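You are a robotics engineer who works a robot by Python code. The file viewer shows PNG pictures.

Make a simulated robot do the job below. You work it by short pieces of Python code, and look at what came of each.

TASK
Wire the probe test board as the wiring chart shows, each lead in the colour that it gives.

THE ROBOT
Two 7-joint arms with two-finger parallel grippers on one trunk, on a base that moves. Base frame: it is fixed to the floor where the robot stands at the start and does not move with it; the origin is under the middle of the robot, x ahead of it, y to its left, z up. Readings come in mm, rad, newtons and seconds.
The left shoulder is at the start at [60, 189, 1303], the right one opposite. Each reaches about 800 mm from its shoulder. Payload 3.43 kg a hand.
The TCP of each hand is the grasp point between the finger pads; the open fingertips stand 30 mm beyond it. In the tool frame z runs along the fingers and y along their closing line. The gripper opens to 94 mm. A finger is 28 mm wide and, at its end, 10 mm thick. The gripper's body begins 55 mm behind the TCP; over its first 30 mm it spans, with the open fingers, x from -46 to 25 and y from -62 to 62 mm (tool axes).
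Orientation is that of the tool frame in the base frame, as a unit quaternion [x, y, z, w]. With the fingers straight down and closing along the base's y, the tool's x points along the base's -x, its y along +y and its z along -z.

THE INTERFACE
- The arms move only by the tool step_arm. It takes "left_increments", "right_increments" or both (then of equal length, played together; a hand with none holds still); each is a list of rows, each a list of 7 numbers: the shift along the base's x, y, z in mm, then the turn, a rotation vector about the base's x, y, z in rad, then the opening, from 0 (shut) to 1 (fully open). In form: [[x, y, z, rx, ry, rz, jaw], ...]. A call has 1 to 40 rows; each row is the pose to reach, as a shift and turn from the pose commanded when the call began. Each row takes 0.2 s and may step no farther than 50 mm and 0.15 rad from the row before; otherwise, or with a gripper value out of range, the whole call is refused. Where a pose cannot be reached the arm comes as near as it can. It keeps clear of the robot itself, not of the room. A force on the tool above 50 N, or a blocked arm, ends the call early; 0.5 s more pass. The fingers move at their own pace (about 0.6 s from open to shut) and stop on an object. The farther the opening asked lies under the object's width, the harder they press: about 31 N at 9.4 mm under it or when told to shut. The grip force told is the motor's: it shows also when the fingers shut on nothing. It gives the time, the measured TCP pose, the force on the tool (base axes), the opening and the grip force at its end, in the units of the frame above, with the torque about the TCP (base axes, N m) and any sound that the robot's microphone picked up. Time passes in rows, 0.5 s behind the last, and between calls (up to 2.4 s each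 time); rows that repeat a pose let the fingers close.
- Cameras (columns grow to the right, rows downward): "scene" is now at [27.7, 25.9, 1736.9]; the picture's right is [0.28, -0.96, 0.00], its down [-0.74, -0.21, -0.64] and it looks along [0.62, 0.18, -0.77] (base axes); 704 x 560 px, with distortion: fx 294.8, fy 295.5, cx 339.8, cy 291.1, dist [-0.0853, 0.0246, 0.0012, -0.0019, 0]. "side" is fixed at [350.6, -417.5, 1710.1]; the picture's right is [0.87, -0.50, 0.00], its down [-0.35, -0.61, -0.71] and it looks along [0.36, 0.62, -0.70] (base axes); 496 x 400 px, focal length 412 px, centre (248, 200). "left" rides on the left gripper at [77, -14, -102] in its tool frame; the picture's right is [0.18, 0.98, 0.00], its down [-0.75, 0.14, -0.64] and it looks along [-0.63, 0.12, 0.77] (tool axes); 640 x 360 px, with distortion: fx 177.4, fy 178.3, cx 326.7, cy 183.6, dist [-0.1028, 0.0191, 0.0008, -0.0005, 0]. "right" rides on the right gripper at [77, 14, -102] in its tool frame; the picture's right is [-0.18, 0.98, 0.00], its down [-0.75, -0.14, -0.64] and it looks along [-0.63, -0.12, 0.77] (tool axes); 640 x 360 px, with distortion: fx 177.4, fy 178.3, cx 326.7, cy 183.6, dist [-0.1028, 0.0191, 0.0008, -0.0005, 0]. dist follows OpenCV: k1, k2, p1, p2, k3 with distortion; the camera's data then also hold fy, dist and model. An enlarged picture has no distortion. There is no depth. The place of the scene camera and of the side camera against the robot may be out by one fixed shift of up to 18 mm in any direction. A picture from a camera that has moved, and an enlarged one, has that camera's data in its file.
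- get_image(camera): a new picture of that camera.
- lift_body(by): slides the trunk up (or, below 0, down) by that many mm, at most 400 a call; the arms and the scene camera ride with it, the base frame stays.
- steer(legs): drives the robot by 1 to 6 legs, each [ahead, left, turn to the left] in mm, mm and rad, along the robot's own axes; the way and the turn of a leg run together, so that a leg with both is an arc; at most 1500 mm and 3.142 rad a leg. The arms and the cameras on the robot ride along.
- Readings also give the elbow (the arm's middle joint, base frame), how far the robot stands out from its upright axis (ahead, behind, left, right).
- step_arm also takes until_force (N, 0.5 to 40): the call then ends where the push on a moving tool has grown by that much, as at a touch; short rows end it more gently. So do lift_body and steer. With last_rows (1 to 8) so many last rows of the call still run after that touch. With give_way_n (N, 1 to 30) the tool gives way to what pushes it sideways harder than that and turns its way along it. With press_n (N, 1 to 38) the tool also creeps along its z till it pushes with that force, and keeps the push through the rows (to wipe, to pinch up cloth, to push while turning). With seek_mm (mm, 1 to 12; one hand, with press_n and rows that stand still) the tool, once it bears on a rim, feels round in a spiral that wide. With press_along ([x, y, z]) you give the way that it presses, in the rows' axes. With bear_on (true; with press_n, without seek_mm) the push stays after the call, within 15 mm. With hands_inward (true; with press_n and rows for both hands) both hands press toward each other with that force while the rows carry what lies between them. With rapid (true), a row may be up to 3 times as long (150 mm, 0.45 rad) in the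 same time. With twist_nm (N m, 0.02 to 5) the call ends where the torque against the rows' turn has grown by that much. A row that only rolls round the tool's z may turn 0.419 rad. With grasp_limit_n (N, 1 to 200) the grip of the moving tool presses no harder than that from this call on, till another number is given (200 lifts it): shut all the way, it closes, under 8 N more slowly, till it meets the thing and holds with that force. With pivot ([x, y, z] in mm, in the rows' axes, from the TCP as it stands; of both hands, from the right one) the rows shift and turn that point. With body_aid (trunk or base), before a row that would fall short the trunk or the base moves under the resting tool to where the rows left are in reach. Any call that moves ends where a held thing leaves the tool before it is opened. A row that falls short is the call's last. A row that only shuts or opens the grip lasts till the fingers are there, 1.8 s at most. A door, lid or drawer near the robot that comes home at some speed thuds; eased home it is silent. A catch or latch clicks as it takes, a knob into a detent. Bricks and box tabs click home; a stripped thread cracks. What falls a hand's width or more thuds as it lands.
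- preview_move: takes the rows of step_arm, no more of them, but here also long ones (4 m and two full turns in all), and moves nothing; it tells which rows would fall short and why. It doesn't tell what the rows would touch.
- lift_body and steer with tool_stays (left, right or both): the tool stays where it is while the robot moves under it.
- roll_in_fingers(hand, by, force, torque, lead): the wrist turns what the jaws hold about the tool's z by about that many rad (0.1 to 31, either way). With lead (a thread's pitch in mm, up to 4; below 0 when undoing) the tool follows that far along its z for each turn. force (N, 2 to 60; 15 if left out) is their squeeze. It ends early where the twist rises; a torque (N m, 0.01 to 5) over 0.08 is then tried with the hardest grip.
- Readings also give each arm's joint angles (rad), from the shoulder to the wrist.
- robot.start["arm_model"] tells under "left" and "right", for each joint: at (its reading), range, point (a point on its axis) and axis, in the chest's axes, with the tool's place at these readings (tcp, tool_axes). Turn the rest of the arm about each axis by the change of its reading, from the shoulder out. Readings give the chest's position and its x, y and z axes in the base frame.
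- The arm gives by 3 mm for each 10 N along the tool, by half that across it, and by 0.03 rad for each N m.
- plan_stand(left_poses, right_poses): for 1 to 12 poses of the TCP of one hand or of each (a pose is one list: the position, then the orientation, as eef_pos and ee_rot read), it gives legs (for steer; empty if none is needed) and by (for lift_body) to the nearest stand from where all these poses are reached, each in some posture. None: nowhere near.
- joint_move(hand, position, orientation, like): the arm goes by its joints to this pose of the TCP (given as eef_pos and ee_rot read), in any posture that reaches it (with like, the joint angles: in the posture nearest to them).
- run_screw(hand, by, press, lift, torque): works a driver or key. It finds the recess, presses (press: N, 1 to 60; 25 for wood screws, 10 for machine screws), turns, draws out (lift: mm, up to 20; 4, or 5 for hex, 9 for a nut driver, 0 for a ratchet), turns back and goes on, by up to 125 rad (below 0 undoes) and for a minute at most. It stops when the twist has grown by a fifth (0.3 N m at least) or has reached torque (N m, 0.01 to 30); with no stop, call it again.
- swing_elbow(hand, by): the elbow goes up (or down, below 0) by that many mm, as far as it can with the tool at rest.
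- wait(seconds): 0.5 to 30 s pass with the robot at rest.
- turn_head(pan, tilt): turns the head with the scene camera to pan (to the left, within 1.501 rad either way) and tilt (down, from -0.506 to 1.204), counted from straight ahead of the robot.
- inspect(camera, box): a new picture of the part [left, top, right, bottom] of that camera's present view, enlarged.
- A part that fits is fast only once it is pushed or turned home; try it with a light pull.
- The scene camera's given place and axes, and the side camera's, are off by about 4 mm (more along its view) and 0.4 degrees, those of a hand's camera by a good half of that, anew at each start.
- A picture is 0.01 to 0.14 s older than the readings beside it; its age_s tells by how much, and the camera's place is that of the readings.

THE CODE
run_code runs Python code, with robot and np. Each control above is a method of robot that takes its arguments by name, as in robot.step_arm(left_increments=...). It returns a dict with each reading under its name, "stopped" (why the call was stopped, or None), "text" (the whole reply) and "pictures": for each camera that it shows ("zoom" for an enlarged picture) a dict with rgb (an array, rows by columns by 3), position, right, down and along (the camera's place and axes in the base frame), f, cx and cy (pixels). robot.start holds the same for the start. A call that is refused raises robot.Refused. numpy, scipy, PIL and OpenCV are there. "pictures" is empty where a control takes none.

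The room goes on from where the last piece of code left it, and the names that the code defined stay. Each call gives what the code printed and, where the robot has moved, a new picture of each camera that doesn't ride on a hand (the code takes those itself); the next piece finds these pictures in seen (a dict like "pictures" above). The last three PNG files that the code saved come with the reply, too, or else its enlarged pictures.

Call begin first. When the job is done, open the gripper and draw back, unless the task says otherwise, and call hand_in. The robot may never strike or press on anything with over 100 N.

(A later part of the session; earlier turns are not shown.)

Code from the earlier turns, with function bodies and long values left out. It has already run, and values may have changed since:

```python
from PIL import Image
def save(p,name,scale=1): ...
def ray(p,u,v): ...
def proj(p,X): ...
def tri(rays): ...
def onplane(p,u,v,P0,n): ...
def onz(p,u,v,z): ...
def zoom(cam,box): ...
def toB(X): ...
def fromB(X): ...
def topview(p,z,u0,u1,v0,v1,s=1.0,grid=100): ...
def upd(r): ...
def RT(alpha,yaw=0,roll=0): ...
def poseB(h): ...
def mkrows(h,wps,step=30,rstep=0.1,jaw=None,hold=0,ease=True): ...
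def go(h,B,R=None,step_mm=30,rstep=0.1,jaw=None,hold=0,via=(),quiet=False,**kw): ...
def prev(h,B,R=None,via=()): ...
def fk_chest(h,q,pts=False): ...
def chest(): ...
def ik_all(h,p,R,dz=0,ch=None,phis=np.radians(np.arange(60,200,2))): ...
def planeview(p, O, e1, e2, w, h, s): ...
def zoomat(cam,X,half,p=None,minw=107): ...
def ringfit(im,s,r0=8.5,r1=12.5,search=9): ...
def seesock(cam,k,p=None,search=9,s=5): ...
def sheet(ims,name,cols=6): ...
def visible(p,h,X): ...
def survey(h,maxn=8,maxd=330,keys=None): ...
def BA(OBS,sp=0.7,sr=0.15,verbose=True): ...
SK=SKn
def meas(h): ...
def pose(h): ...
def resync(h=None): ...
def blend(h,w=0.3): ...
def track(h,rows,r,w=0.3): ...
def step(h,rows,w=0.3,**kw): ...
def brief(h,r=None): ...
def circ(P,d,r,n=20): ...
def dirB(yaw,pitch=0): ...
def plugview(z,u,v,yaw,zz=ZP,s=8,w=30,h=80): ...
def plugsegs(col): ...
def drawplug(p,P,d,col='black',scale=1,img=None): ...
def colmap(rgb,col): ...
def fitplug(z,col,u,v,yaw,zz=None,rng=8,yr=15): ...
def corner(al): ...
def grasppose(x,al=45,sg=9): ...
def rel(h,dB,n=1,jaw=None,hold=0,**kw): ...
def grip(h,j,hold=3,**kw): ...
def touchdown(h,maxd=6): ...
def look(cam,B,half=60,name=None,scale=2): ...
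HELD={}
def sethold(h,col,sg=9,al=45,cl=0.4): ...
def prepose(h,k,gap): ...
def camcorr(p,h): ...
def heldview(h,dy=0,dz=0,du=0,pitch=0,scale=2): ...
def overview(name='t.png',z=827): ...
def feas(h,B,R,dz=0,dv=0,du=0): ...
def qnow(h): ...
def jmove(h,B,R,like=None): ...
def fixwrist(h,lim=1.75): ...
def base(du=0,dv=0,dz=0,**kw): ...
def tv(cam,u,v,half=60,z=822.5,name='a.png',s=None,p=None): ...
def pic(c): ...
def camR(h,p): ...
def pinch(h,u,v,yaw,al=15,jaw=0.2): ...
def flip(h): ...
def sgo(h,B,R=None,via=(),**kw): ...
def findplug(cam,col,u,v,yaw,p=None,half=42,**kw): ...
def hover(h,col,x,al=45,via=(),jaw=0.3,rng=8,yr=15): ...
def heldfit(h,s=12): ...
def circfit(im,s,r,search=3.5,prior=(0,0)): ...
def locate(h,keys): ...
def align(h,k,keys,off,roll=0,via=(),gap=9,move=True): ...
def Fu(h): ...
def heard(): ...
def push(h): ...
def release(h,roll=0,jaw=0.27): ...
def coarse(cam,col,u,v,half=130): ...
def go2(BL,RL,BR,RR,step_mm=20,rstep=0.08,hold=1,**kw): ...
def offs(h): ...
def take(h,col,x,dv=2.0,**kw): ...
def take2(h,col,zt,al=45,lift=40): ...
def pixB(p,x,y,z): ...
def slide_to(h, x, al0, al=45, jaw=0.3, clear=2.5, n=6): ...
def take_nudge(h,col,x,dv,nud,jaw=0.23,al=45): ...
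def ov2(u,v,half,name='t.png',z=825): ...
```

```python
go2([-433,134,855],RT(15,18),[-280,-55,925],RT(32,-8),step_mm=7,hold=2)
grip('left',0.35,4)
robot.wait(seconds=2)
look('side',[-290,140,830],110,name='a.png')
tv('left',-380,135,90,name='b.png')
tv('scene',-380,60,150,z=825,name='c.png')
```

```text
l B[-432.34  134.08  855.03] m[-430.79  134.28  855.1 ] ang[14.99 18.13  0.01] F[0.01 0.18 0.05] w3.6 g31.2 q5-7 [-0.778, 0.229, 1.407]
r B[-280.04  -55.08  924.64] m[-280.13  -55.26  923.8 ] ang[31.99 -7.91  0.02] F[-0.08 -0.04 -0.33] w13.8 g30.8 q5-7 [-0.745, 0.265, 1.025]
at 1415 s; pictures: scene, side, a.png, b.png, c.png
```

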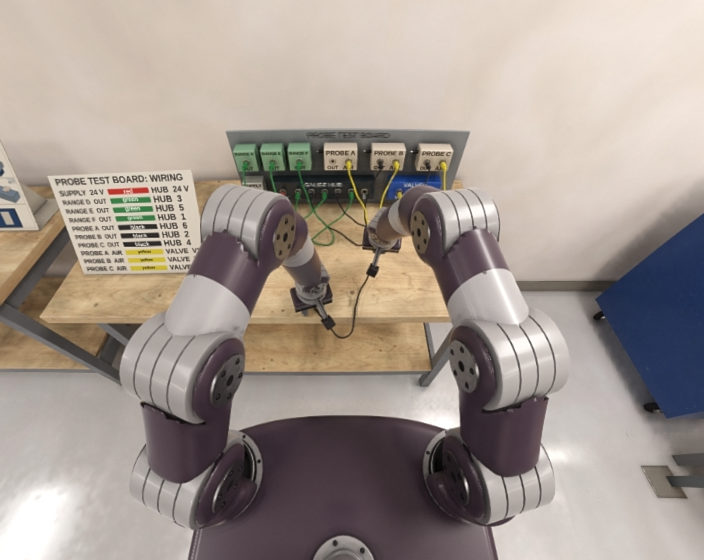

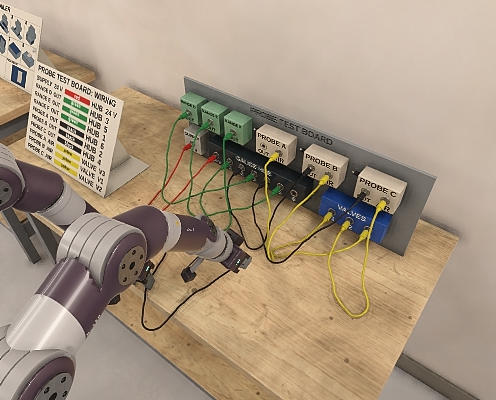

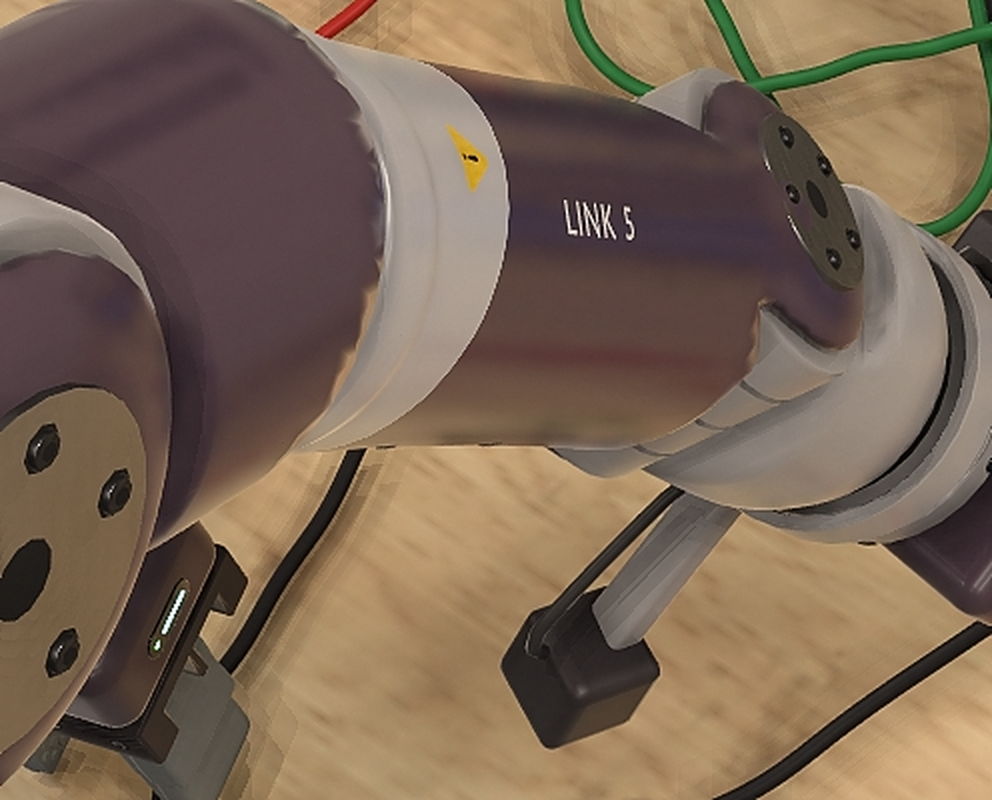

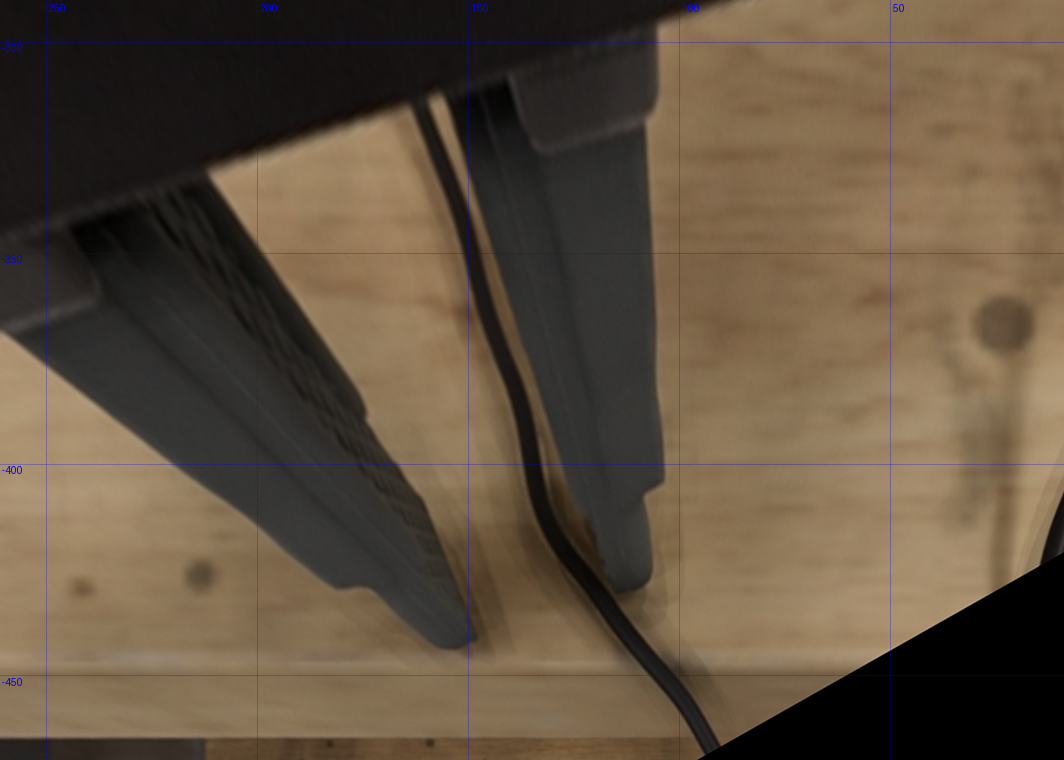

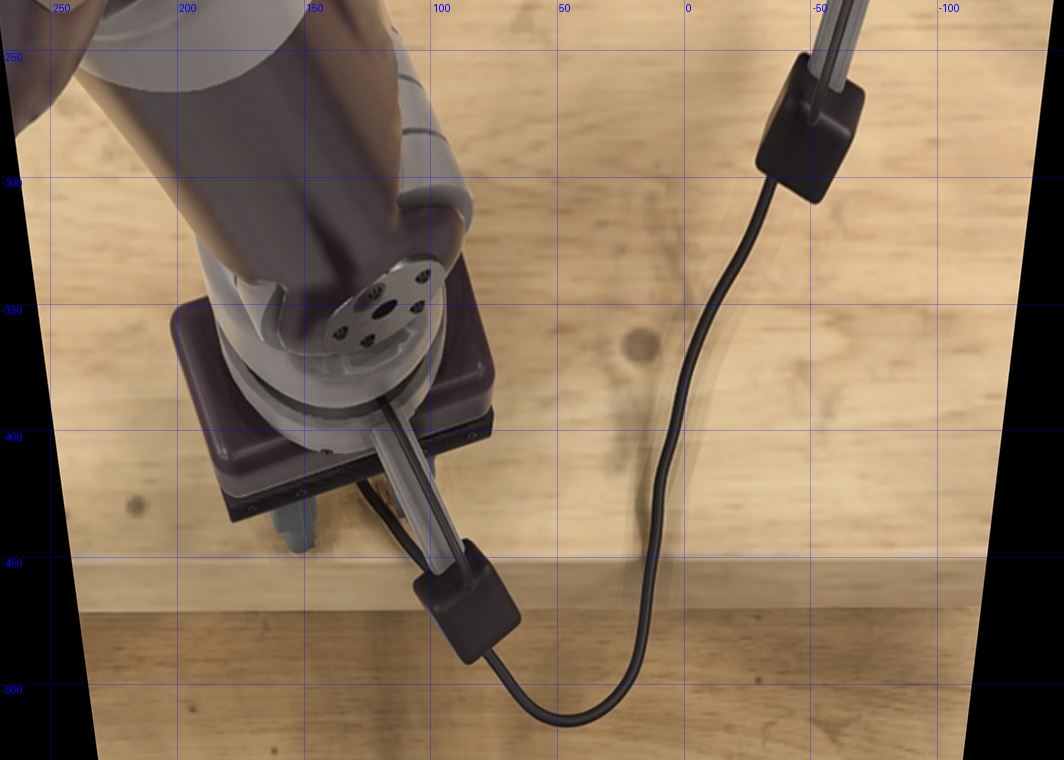

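```python
rel('left',[0,-12,0],6,jaw=0.5,hold=2)
rel('left',[0,0,40],3)
sgo('left',[-370,145,925],RT(30,15),jaw=0.3,hold=3)
tv('left',-290,160,90,z=825,name='b.png')
c=coarse('left','black',-275,165,half=70)
```

```text
l B[-370.    144.71  925.27] m[-370.01  144.02  925.9 ] ang[29.97 14.91  0.06] F[ 0.83  0.64 -0.04] w27.8 g0.0 q5-7 [-1.189, 0.3, 1.684]
  coarse [-254.16  224.55   30.  ] 0.36
at 1419 s; pictures: scene, side, b.png
```

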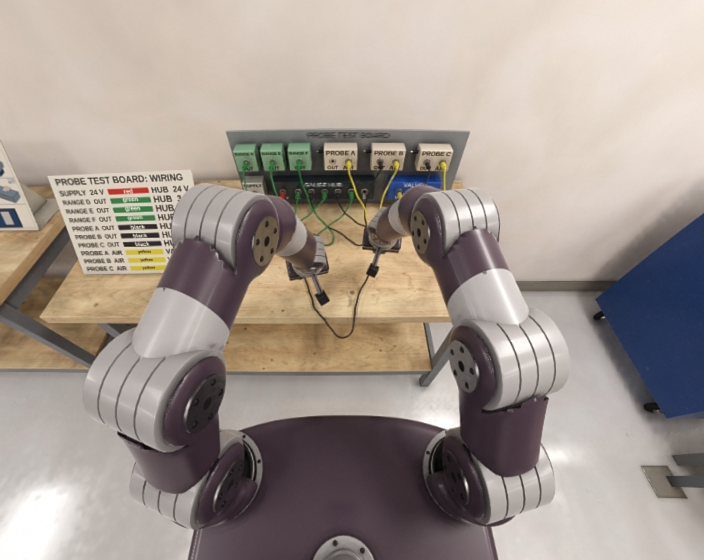

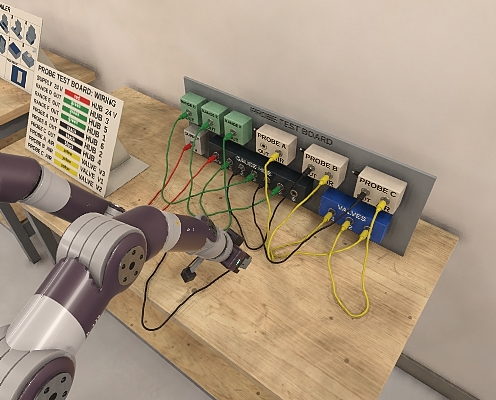

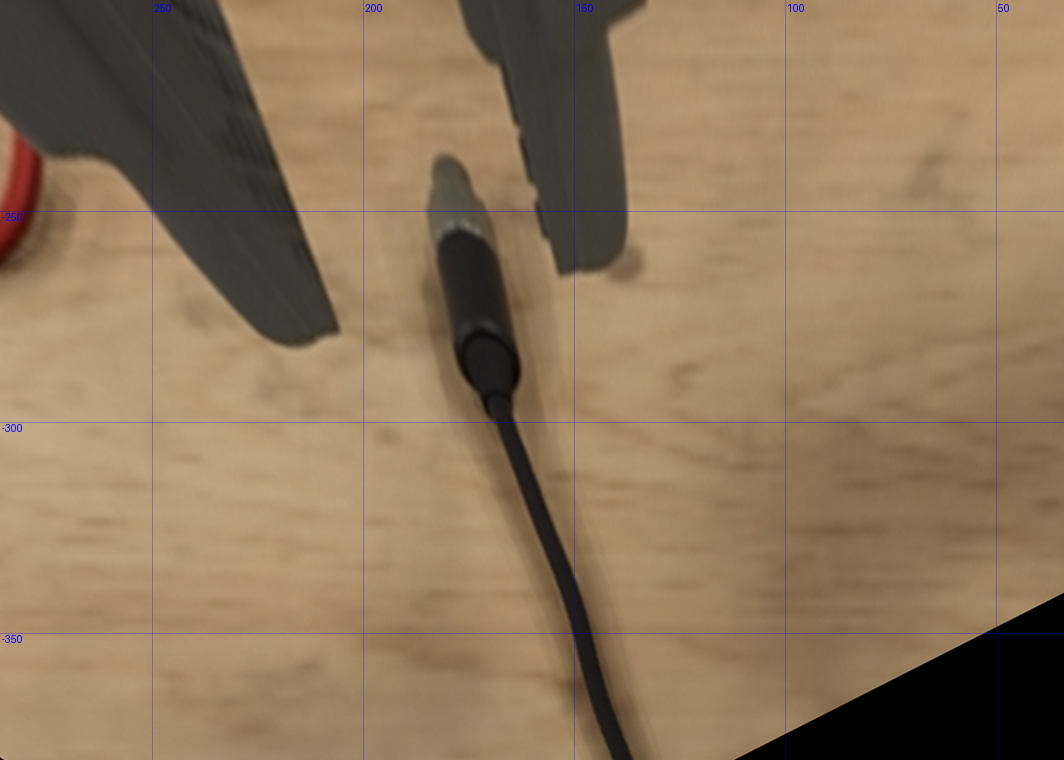

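```python
x,q,im=hover('left','black',[-277,172,13],rng=7,jaw=0.3)
xl=x
Image.fromarray(im).resize((1280,716)).save('a.png')
if q>0.7 and np.abs(x-[-277,172,13]).max()<9:
    v=take('left','black',xl,dv=1.0)
    Image.fromarray(v).save('b.png')
```

```text
l B[-285.46  170.4   911.06] m[-285.18  171.28  911.4 ] ang[44.95 12.97  0.04] F[ 1.04  0.35 -0.39] w27.8 g0.0 q5-7 [-1.74, 0.335, 2.094]
  find left black [-276.25  173.68   12.38] 0.52
at 1420 s; pictures: scene, side, a.png
```

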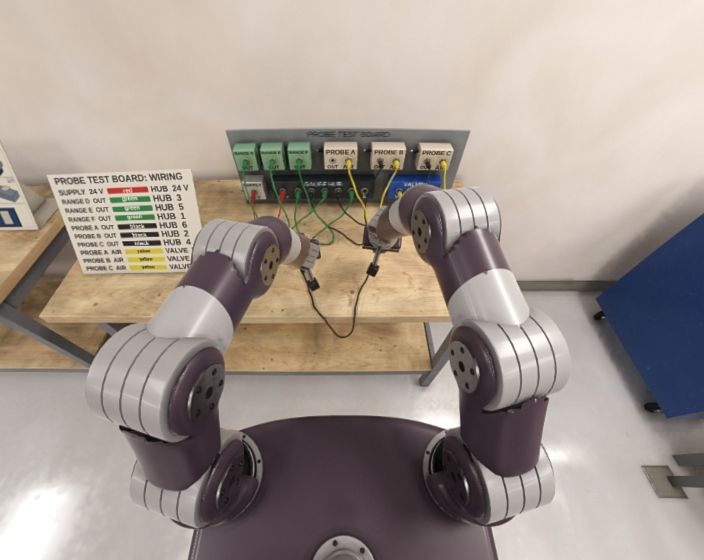

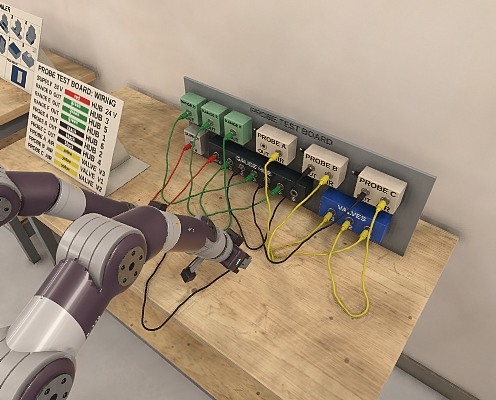

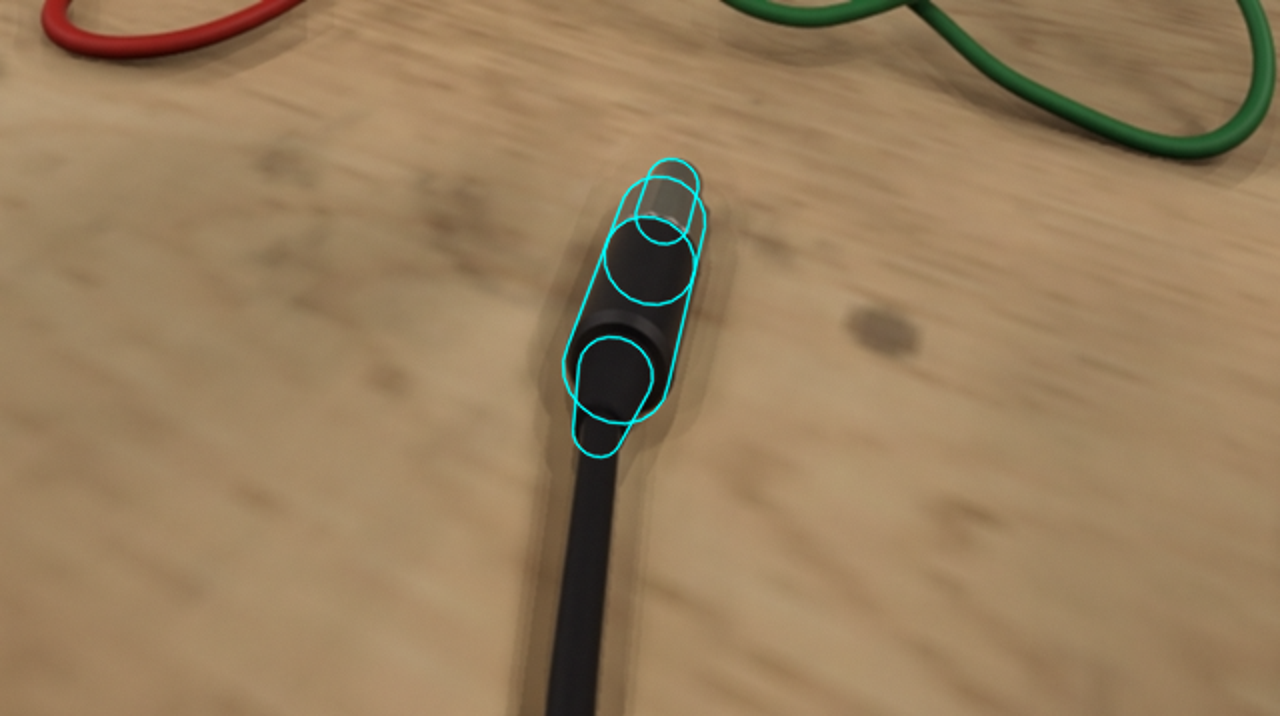

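```python
v=take('left','black',xl,dv=0.7)
Image.fromarray(v).save('a.png')
go2([-370,190,1060],RT(33,8),[-350,-35,1040],RT(33,-5),step_mm=15)
base(du=152)
go2([-200,190,1060],RT(33,5),[-175,-30,985],RT(40,0),step_mm=12,hold=2)
v=heldfit('right')[1]
look('right',SK['H6']+[-20,0,0],110,name='b.png')
look('scene',SK['H6']+[-50,0,30],130,name='c.png')
```

```text
touch True -0.6
l B[-289.74  171.91  891.03] m[-290.08  171.48  892.2 ] ang[45.   12.35  0.17] F[0.6 0.4 0.2] w13.2 g31.3 q5-7 [-1.789, 0.332, 2.138]
  heldfit dv -0.60 dz 1.00 sc 4.8
l B[-369.75  189.65 1060.69] m[-369.17  188.82 1062.3 ] ang[33.07  8.08  0.08] F[0.43 0.25 0.9 ] w13.2 g30.9 q5-7 [-0.634, 0.314, 0.894]
r B[-350.06  -35.05 1039.67] m[-350.18  -35.17 1038.9 ] ang[32.96 -5.01  0.11] F[-0.13 -0.05  0.  ] w13.8 g31.5 q5-7 [-0.595, 0.358, 0.887]
steer None
base [-744.52   54.02 1109.9 ] 0.394
l B[-217.83  190.32 1060.2 ] m[-217.83  190.32 1060.2 ] ang[33.32  8.27  0.23] F[ 0.18 -0.04 -0.35] w13.2 g31.2 q5-7 [-0.637, 0.312, 0.897]
r B[-197.28  -34.86 1039.8 ] m[-197.28  -34.86 1039.8 ] ang[32.84 -5.18  0.28] F[-0.02 -0.23 -0.21] w13.8 g31.0 q5-7 [-0.595, 0.358, 0.887]
l B[-200.26  189.28 1060.06] m[-200.87  187.61 1060.2 ] ang[32.94  5.   -0.08] F[ 0.48 -0.12 -0.23] w13.2 g30.8 q5-7 [-0.457, 0.305, 0.658]
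r B[-174.95  -29.87  984.91] m[-174.84  -29.56  984.7 ] ang[40.05  0.08 -0.03] F[ 0.35  0.06 -0.55] w13.8 g31.3 q5-7 [-1.14, 0.19, 1.339]
  heldfit dv -2.00 dz 0.90 sc 5.2
at 1436 s; pictures: scene, side, a.png, b.png, c.png
```

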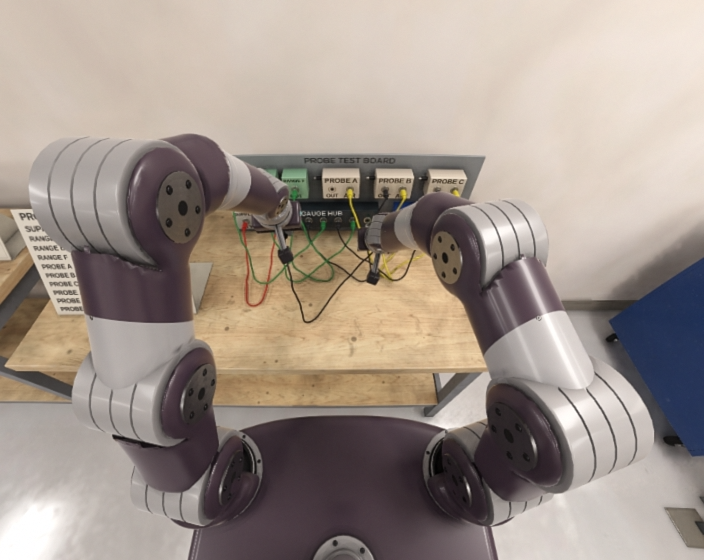

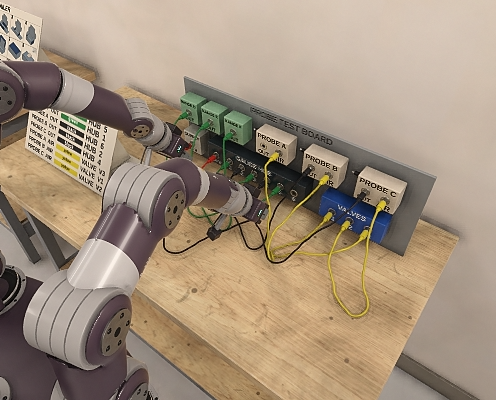

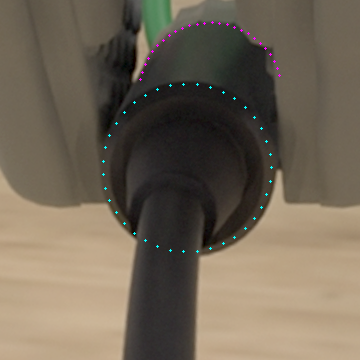

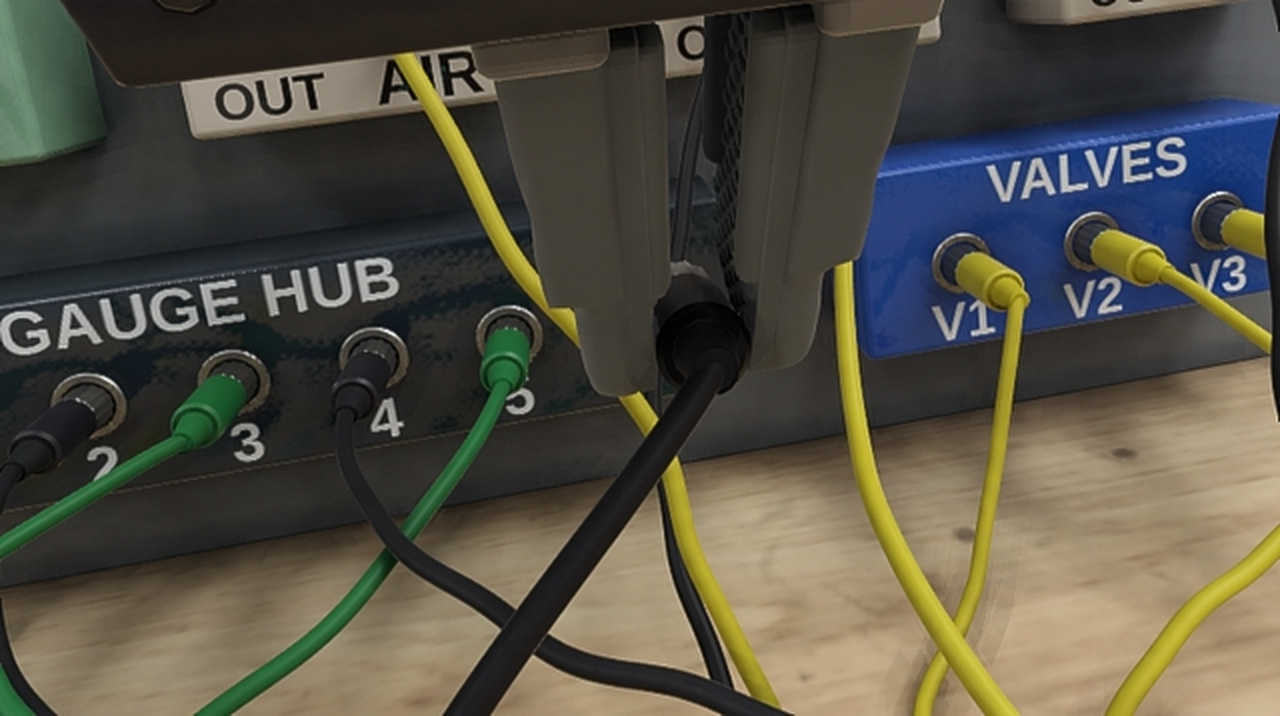

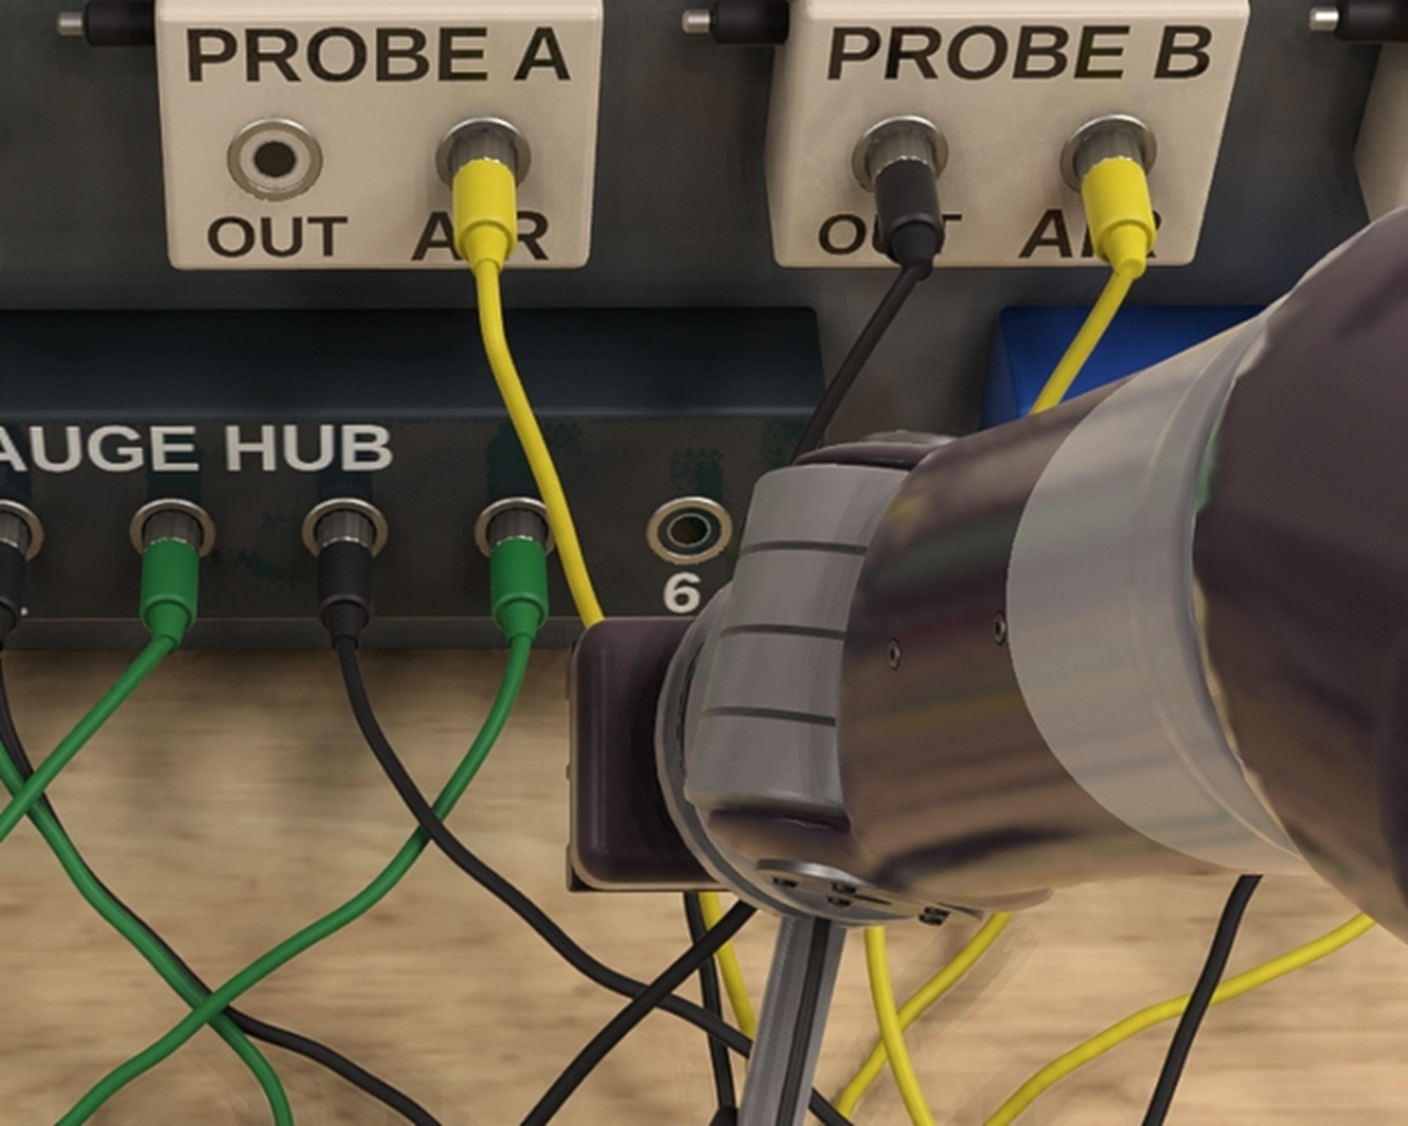

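```python
sgo('right',[-125,-22,985],RT(43,0),step_mm=10,hold=2)
look('right',[-40,-30,950],80,name='a.png')
look('left',[-70,-30,940],90,name='b.png')
sgo('right',[-80,-24,975],RT(45,0),step_mm=8,hold=2)
look('right',[-20,-30,930],80,name='c.png')
```

```text
r B[-125.3   -21.91  984.7 ] m[-125.99  -21.68  984.  ] ang[43.01  0.06 -0.05] F[-0.1   0.07  0.01] w13.8 g30.8 q5-7 [-1.117, 0.202, 1.3]
r B[-79.96 -23.46 975.  ] m[-79.86 -22.21 975.  ] ang[45.03  0.03  0.03] F[ 0.66 -0.16 -0.4 ] w13.8 g30.9 q5-7 [-1.068, 0.192, 1.23]
at 1440 s; pictures: scene, side, a.png, b.png, c.png
```

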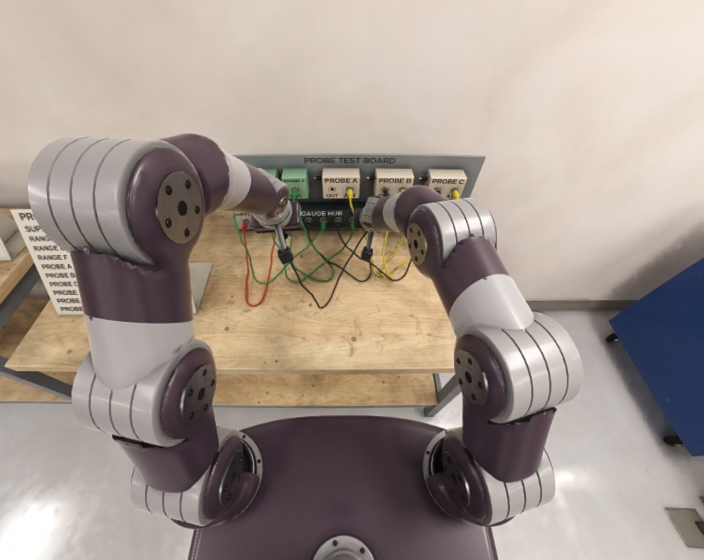

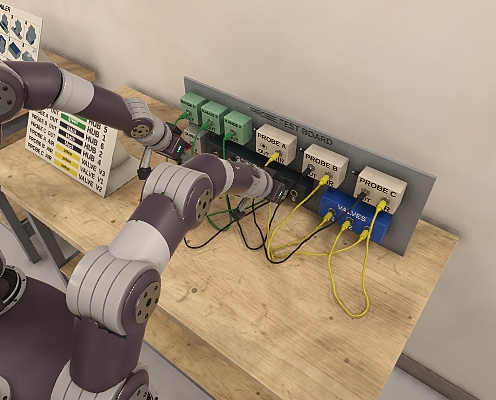

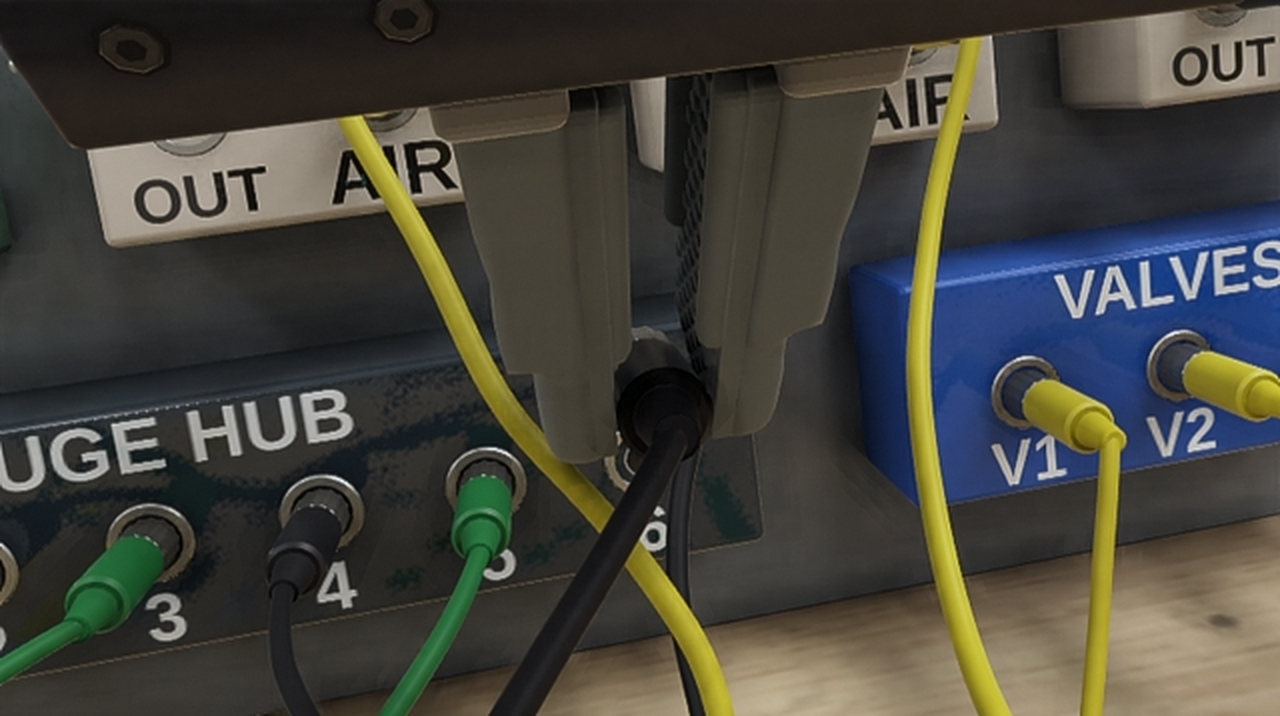

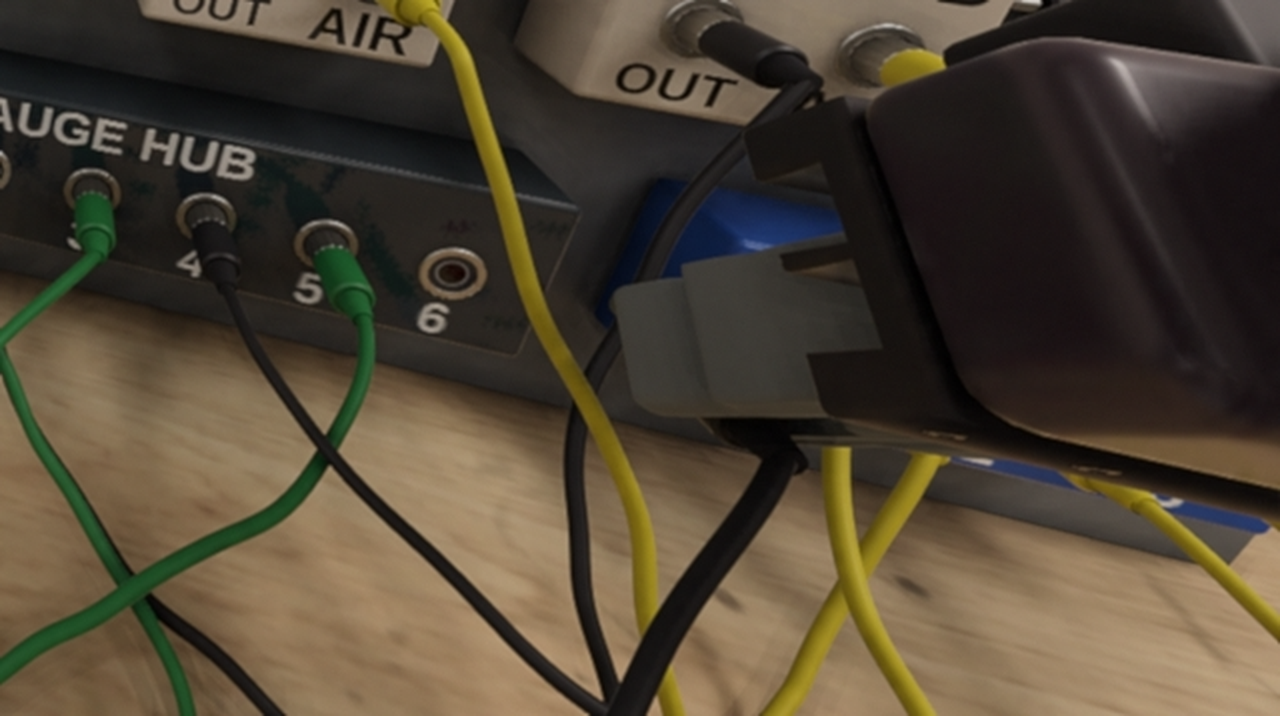

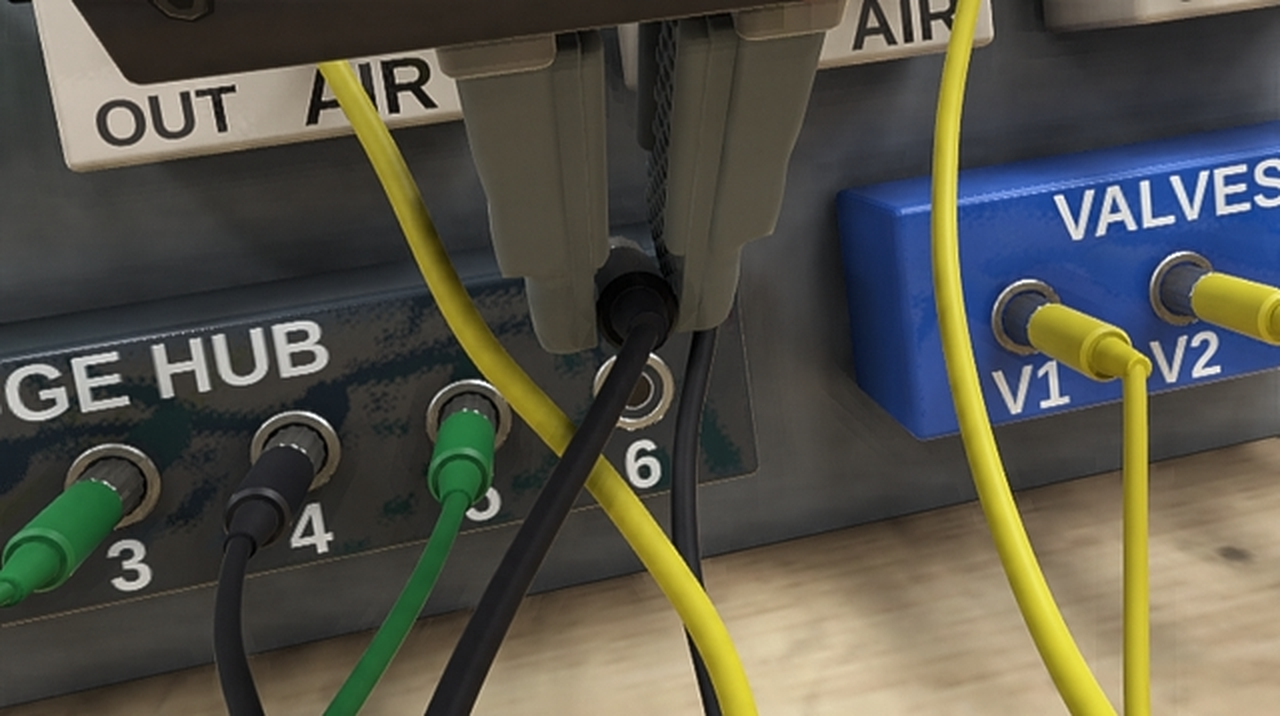

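```python
sgo('right',[-55,-21,934],RT(45,0),via=[([-64,-20,955],RT(45,0))],step_mm=7,hold=2)
look('right',SK['H6']+[-20,0,0],70,name='a.png')
H=HELD['right']; tipo=H['tip']+offs('right')
sgo('right',SK['H6']-tipo-[9,0,0],RT(45,0),step_mm=3,hold=3)
look('right',SK['H6']+[-20,0,0],70,name='b.png')
look('side',SK['H6']+[-40,0,40],90,name='c.png')
```

```text
r B[-54.84 -21.31 934.03] m[-54.46 -22.03 934.1 ] ang[45.03  0.03  0.03] F[0.38 0.24 0.18] w13.8 g31.1 q5-7 [-1.061, 0.187, 1.218]
r B[-50.72 -28.84 928.15] m[-50.76 -28.   928.2 ] ang[45.08  0.    0.03] F[0.15 0.19 0.09] w13.8 g30.7 q5-7 [-1.059, 0.173, 1.206]
at 1444 s; pictures: scene, side, a.png, b.png, c.png
```

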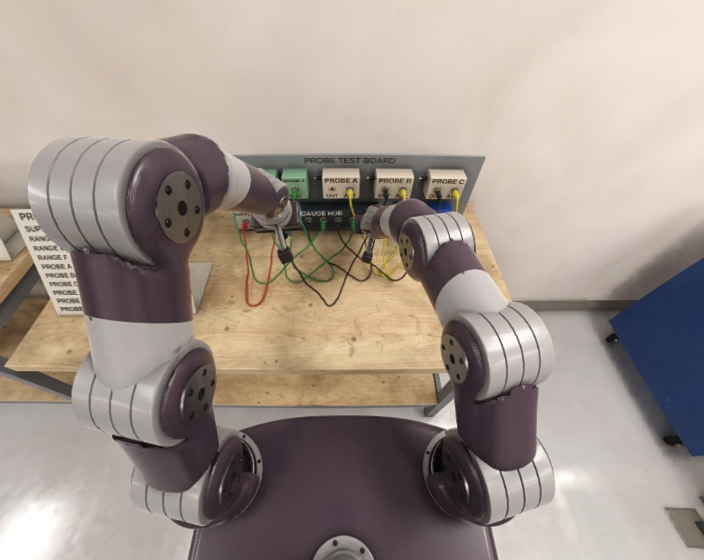

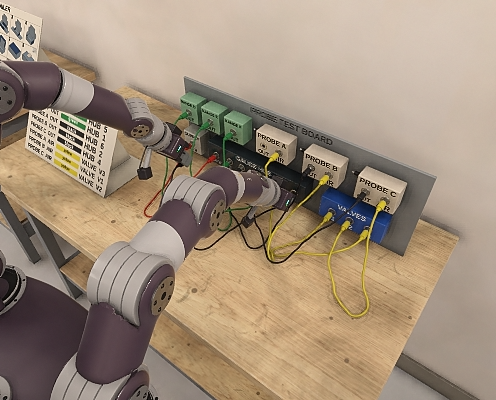

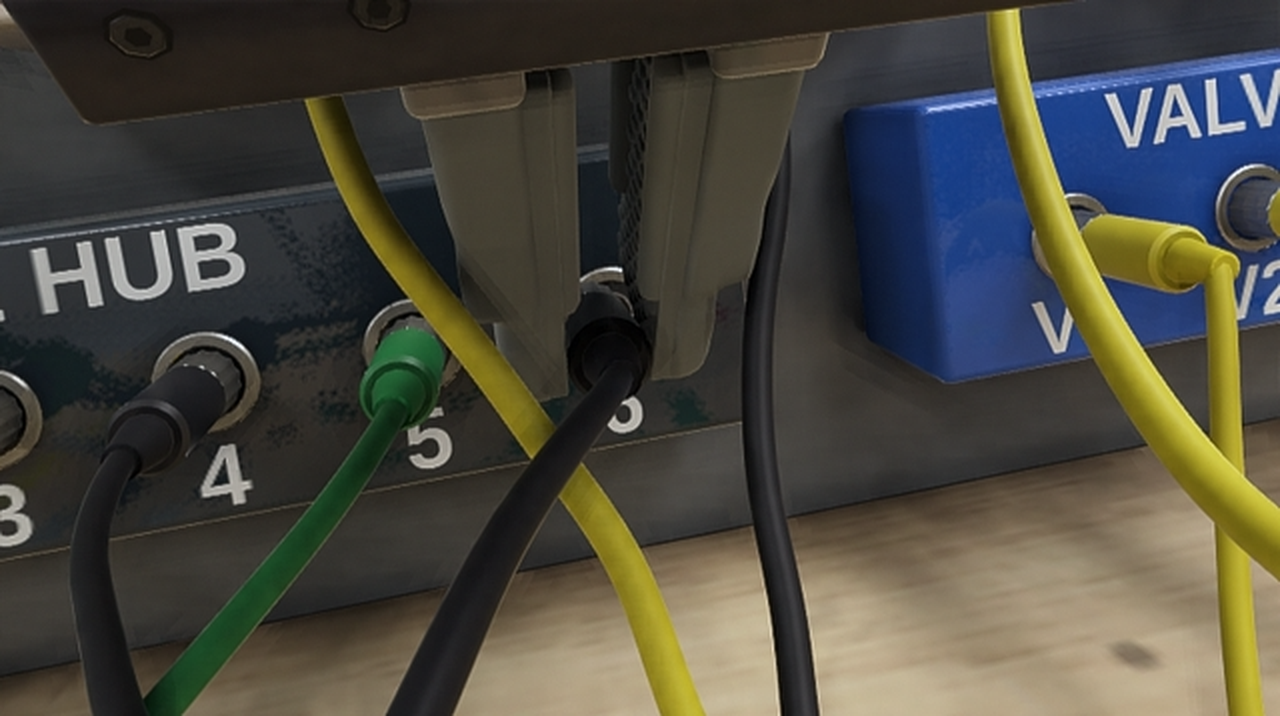

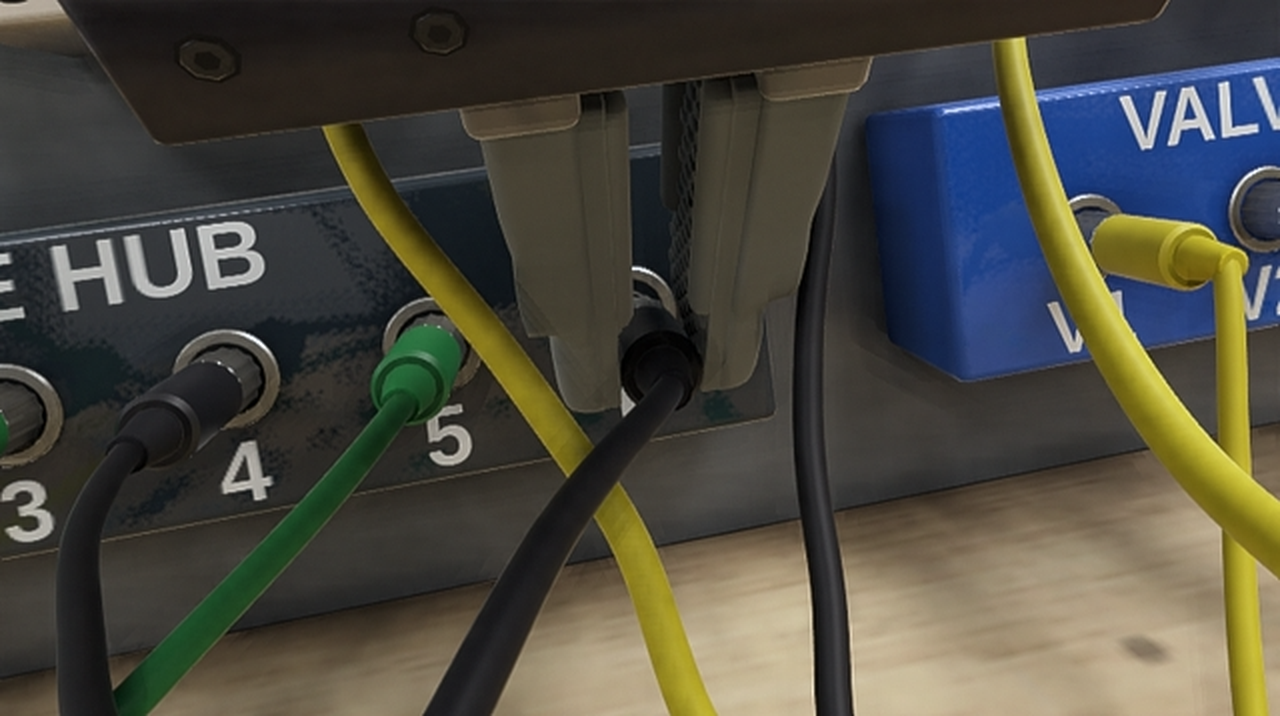

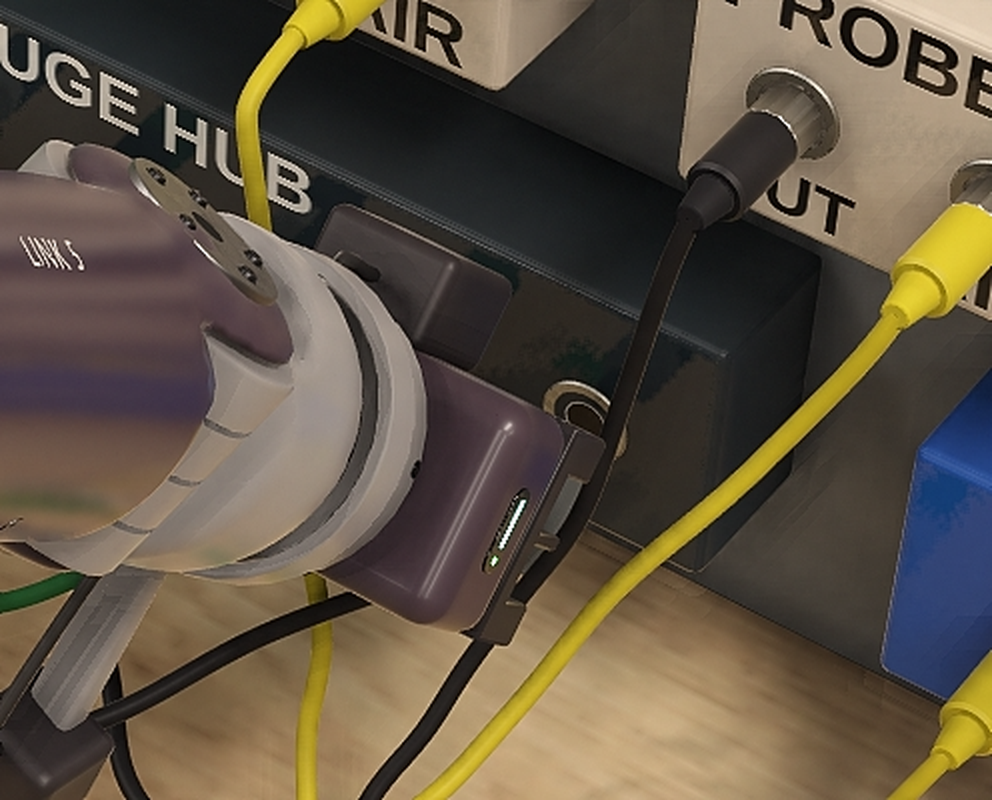

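```python
ims=align('right','H6',['H3','H4','H5','V1','V2'],offs('right'),move=False)
sheet(list(ims),'a.png',cols=5)
```

```text
locate [-49.7  -29.44 928.88] est [-50.72 -28.84 928.15] {'H3': 0.16, 'H4': 0.07, 'H5': 0.15, 'V1': 0.23, 'V2': 0.08}
  err [-1.08  0.23 -0.91] ang [-0.02  0.18  0.01]
  drop V1 1.04
  locate [-49.39 -29.27 928.04] est [-50.67 -28.82 927.41] {'H3': 0.11, 'H4': 0.07, 'H5': 0.13, 'V2': 0.09}
  err [-1.35  0.08  0.01] ang [-0.05  0.1   0.05]
at 1444 s; pictures: scene, side, a.png
```

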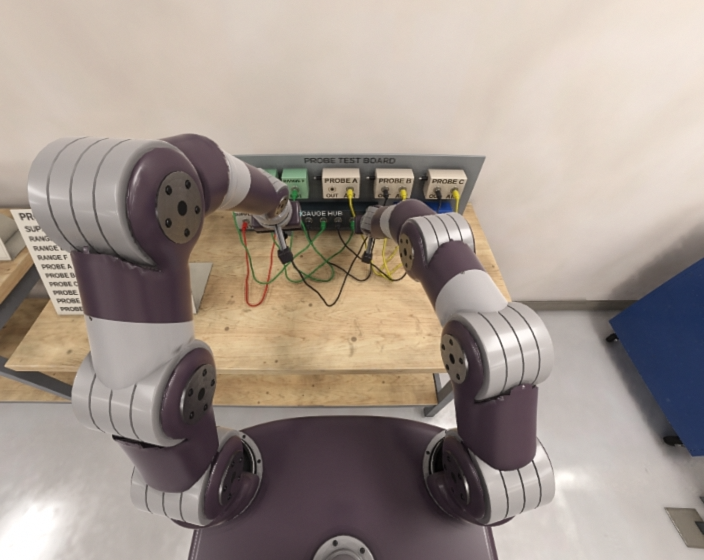

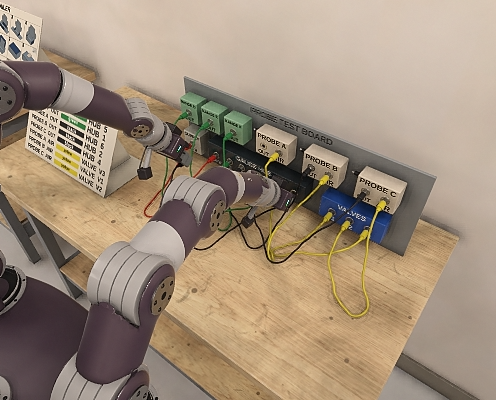

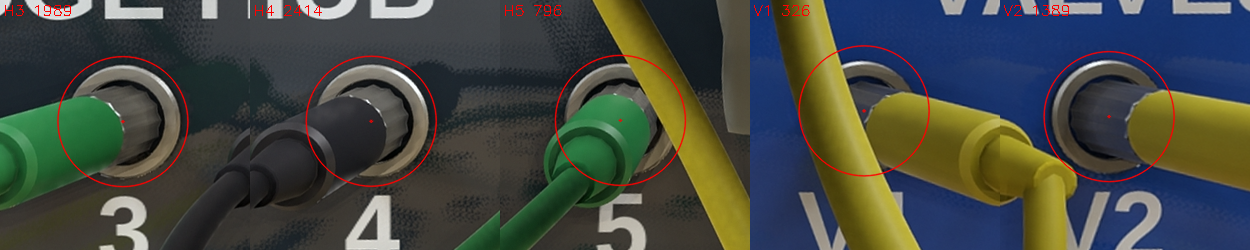

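```python
HELD['right']['keys']=['H3','H4','V2']
ok=push('right'); print(ok)
if ok:
    grip('right',0.23); rel('right',[-16,0,18],4,hold=1)
    look('right',SK['H6']+[-20,0,0],80,name='a.png')
    rel('right',[-35,5,32],6,hold=1); rel('right',[-60,0,25],6,hold=1); brief('right'); HELD.pop('right',None)
    look('right',SK['H6']+[-20,0,30],110,name='b.png')
```

```text
in 1.5 [-1.57  1.96  1.51] []
  in 3.5 [-1.61  2.27  1.17] []
  in 6.0 [-4.43  2.13  1.06] []
  in 8.5 [-6.82  0.75  1.46] []
  ! right off by [-5.24 -0.03  1.49] [-0.15  0.18  0.01]
  in 11.0 [-9.66  0.47  2.01] []
  in 13.5 [-9.43 -0.03  2.09] ['heard: snap']
  in 16.0 [-11.59   0.07   2.72] []
  relaxed [-1.7  -0.46  0.81]
  ! right off by [ 5.78  0.94 -1.1 ] [ 0.26 -0.31  0.13]
  pull [ 3.87  1.53 -0.81] []
  locate [-31.14 -29.27 927.9 ] est [-33.51 -27.91 927.9 ] {'H3': 0.11, 'H4': 0.07, 'V2': 0.18}
  seated offset [ 0.04 -2.01  0.91] heldfit [ 0.  -2.   0.9] snap True
True
r B[-144.62  -23.87 1002.9 ] m[-144.83  -24.04 1002.9 ] ang[45.07  0.02  0.16] F[ 0.25 -0.43 -0.8 ] w21.5 g0.0 q5-7 [-1.23, 0.202, 1.421]
at 1465 s; pictures: scene, side, a.png, b.png
```

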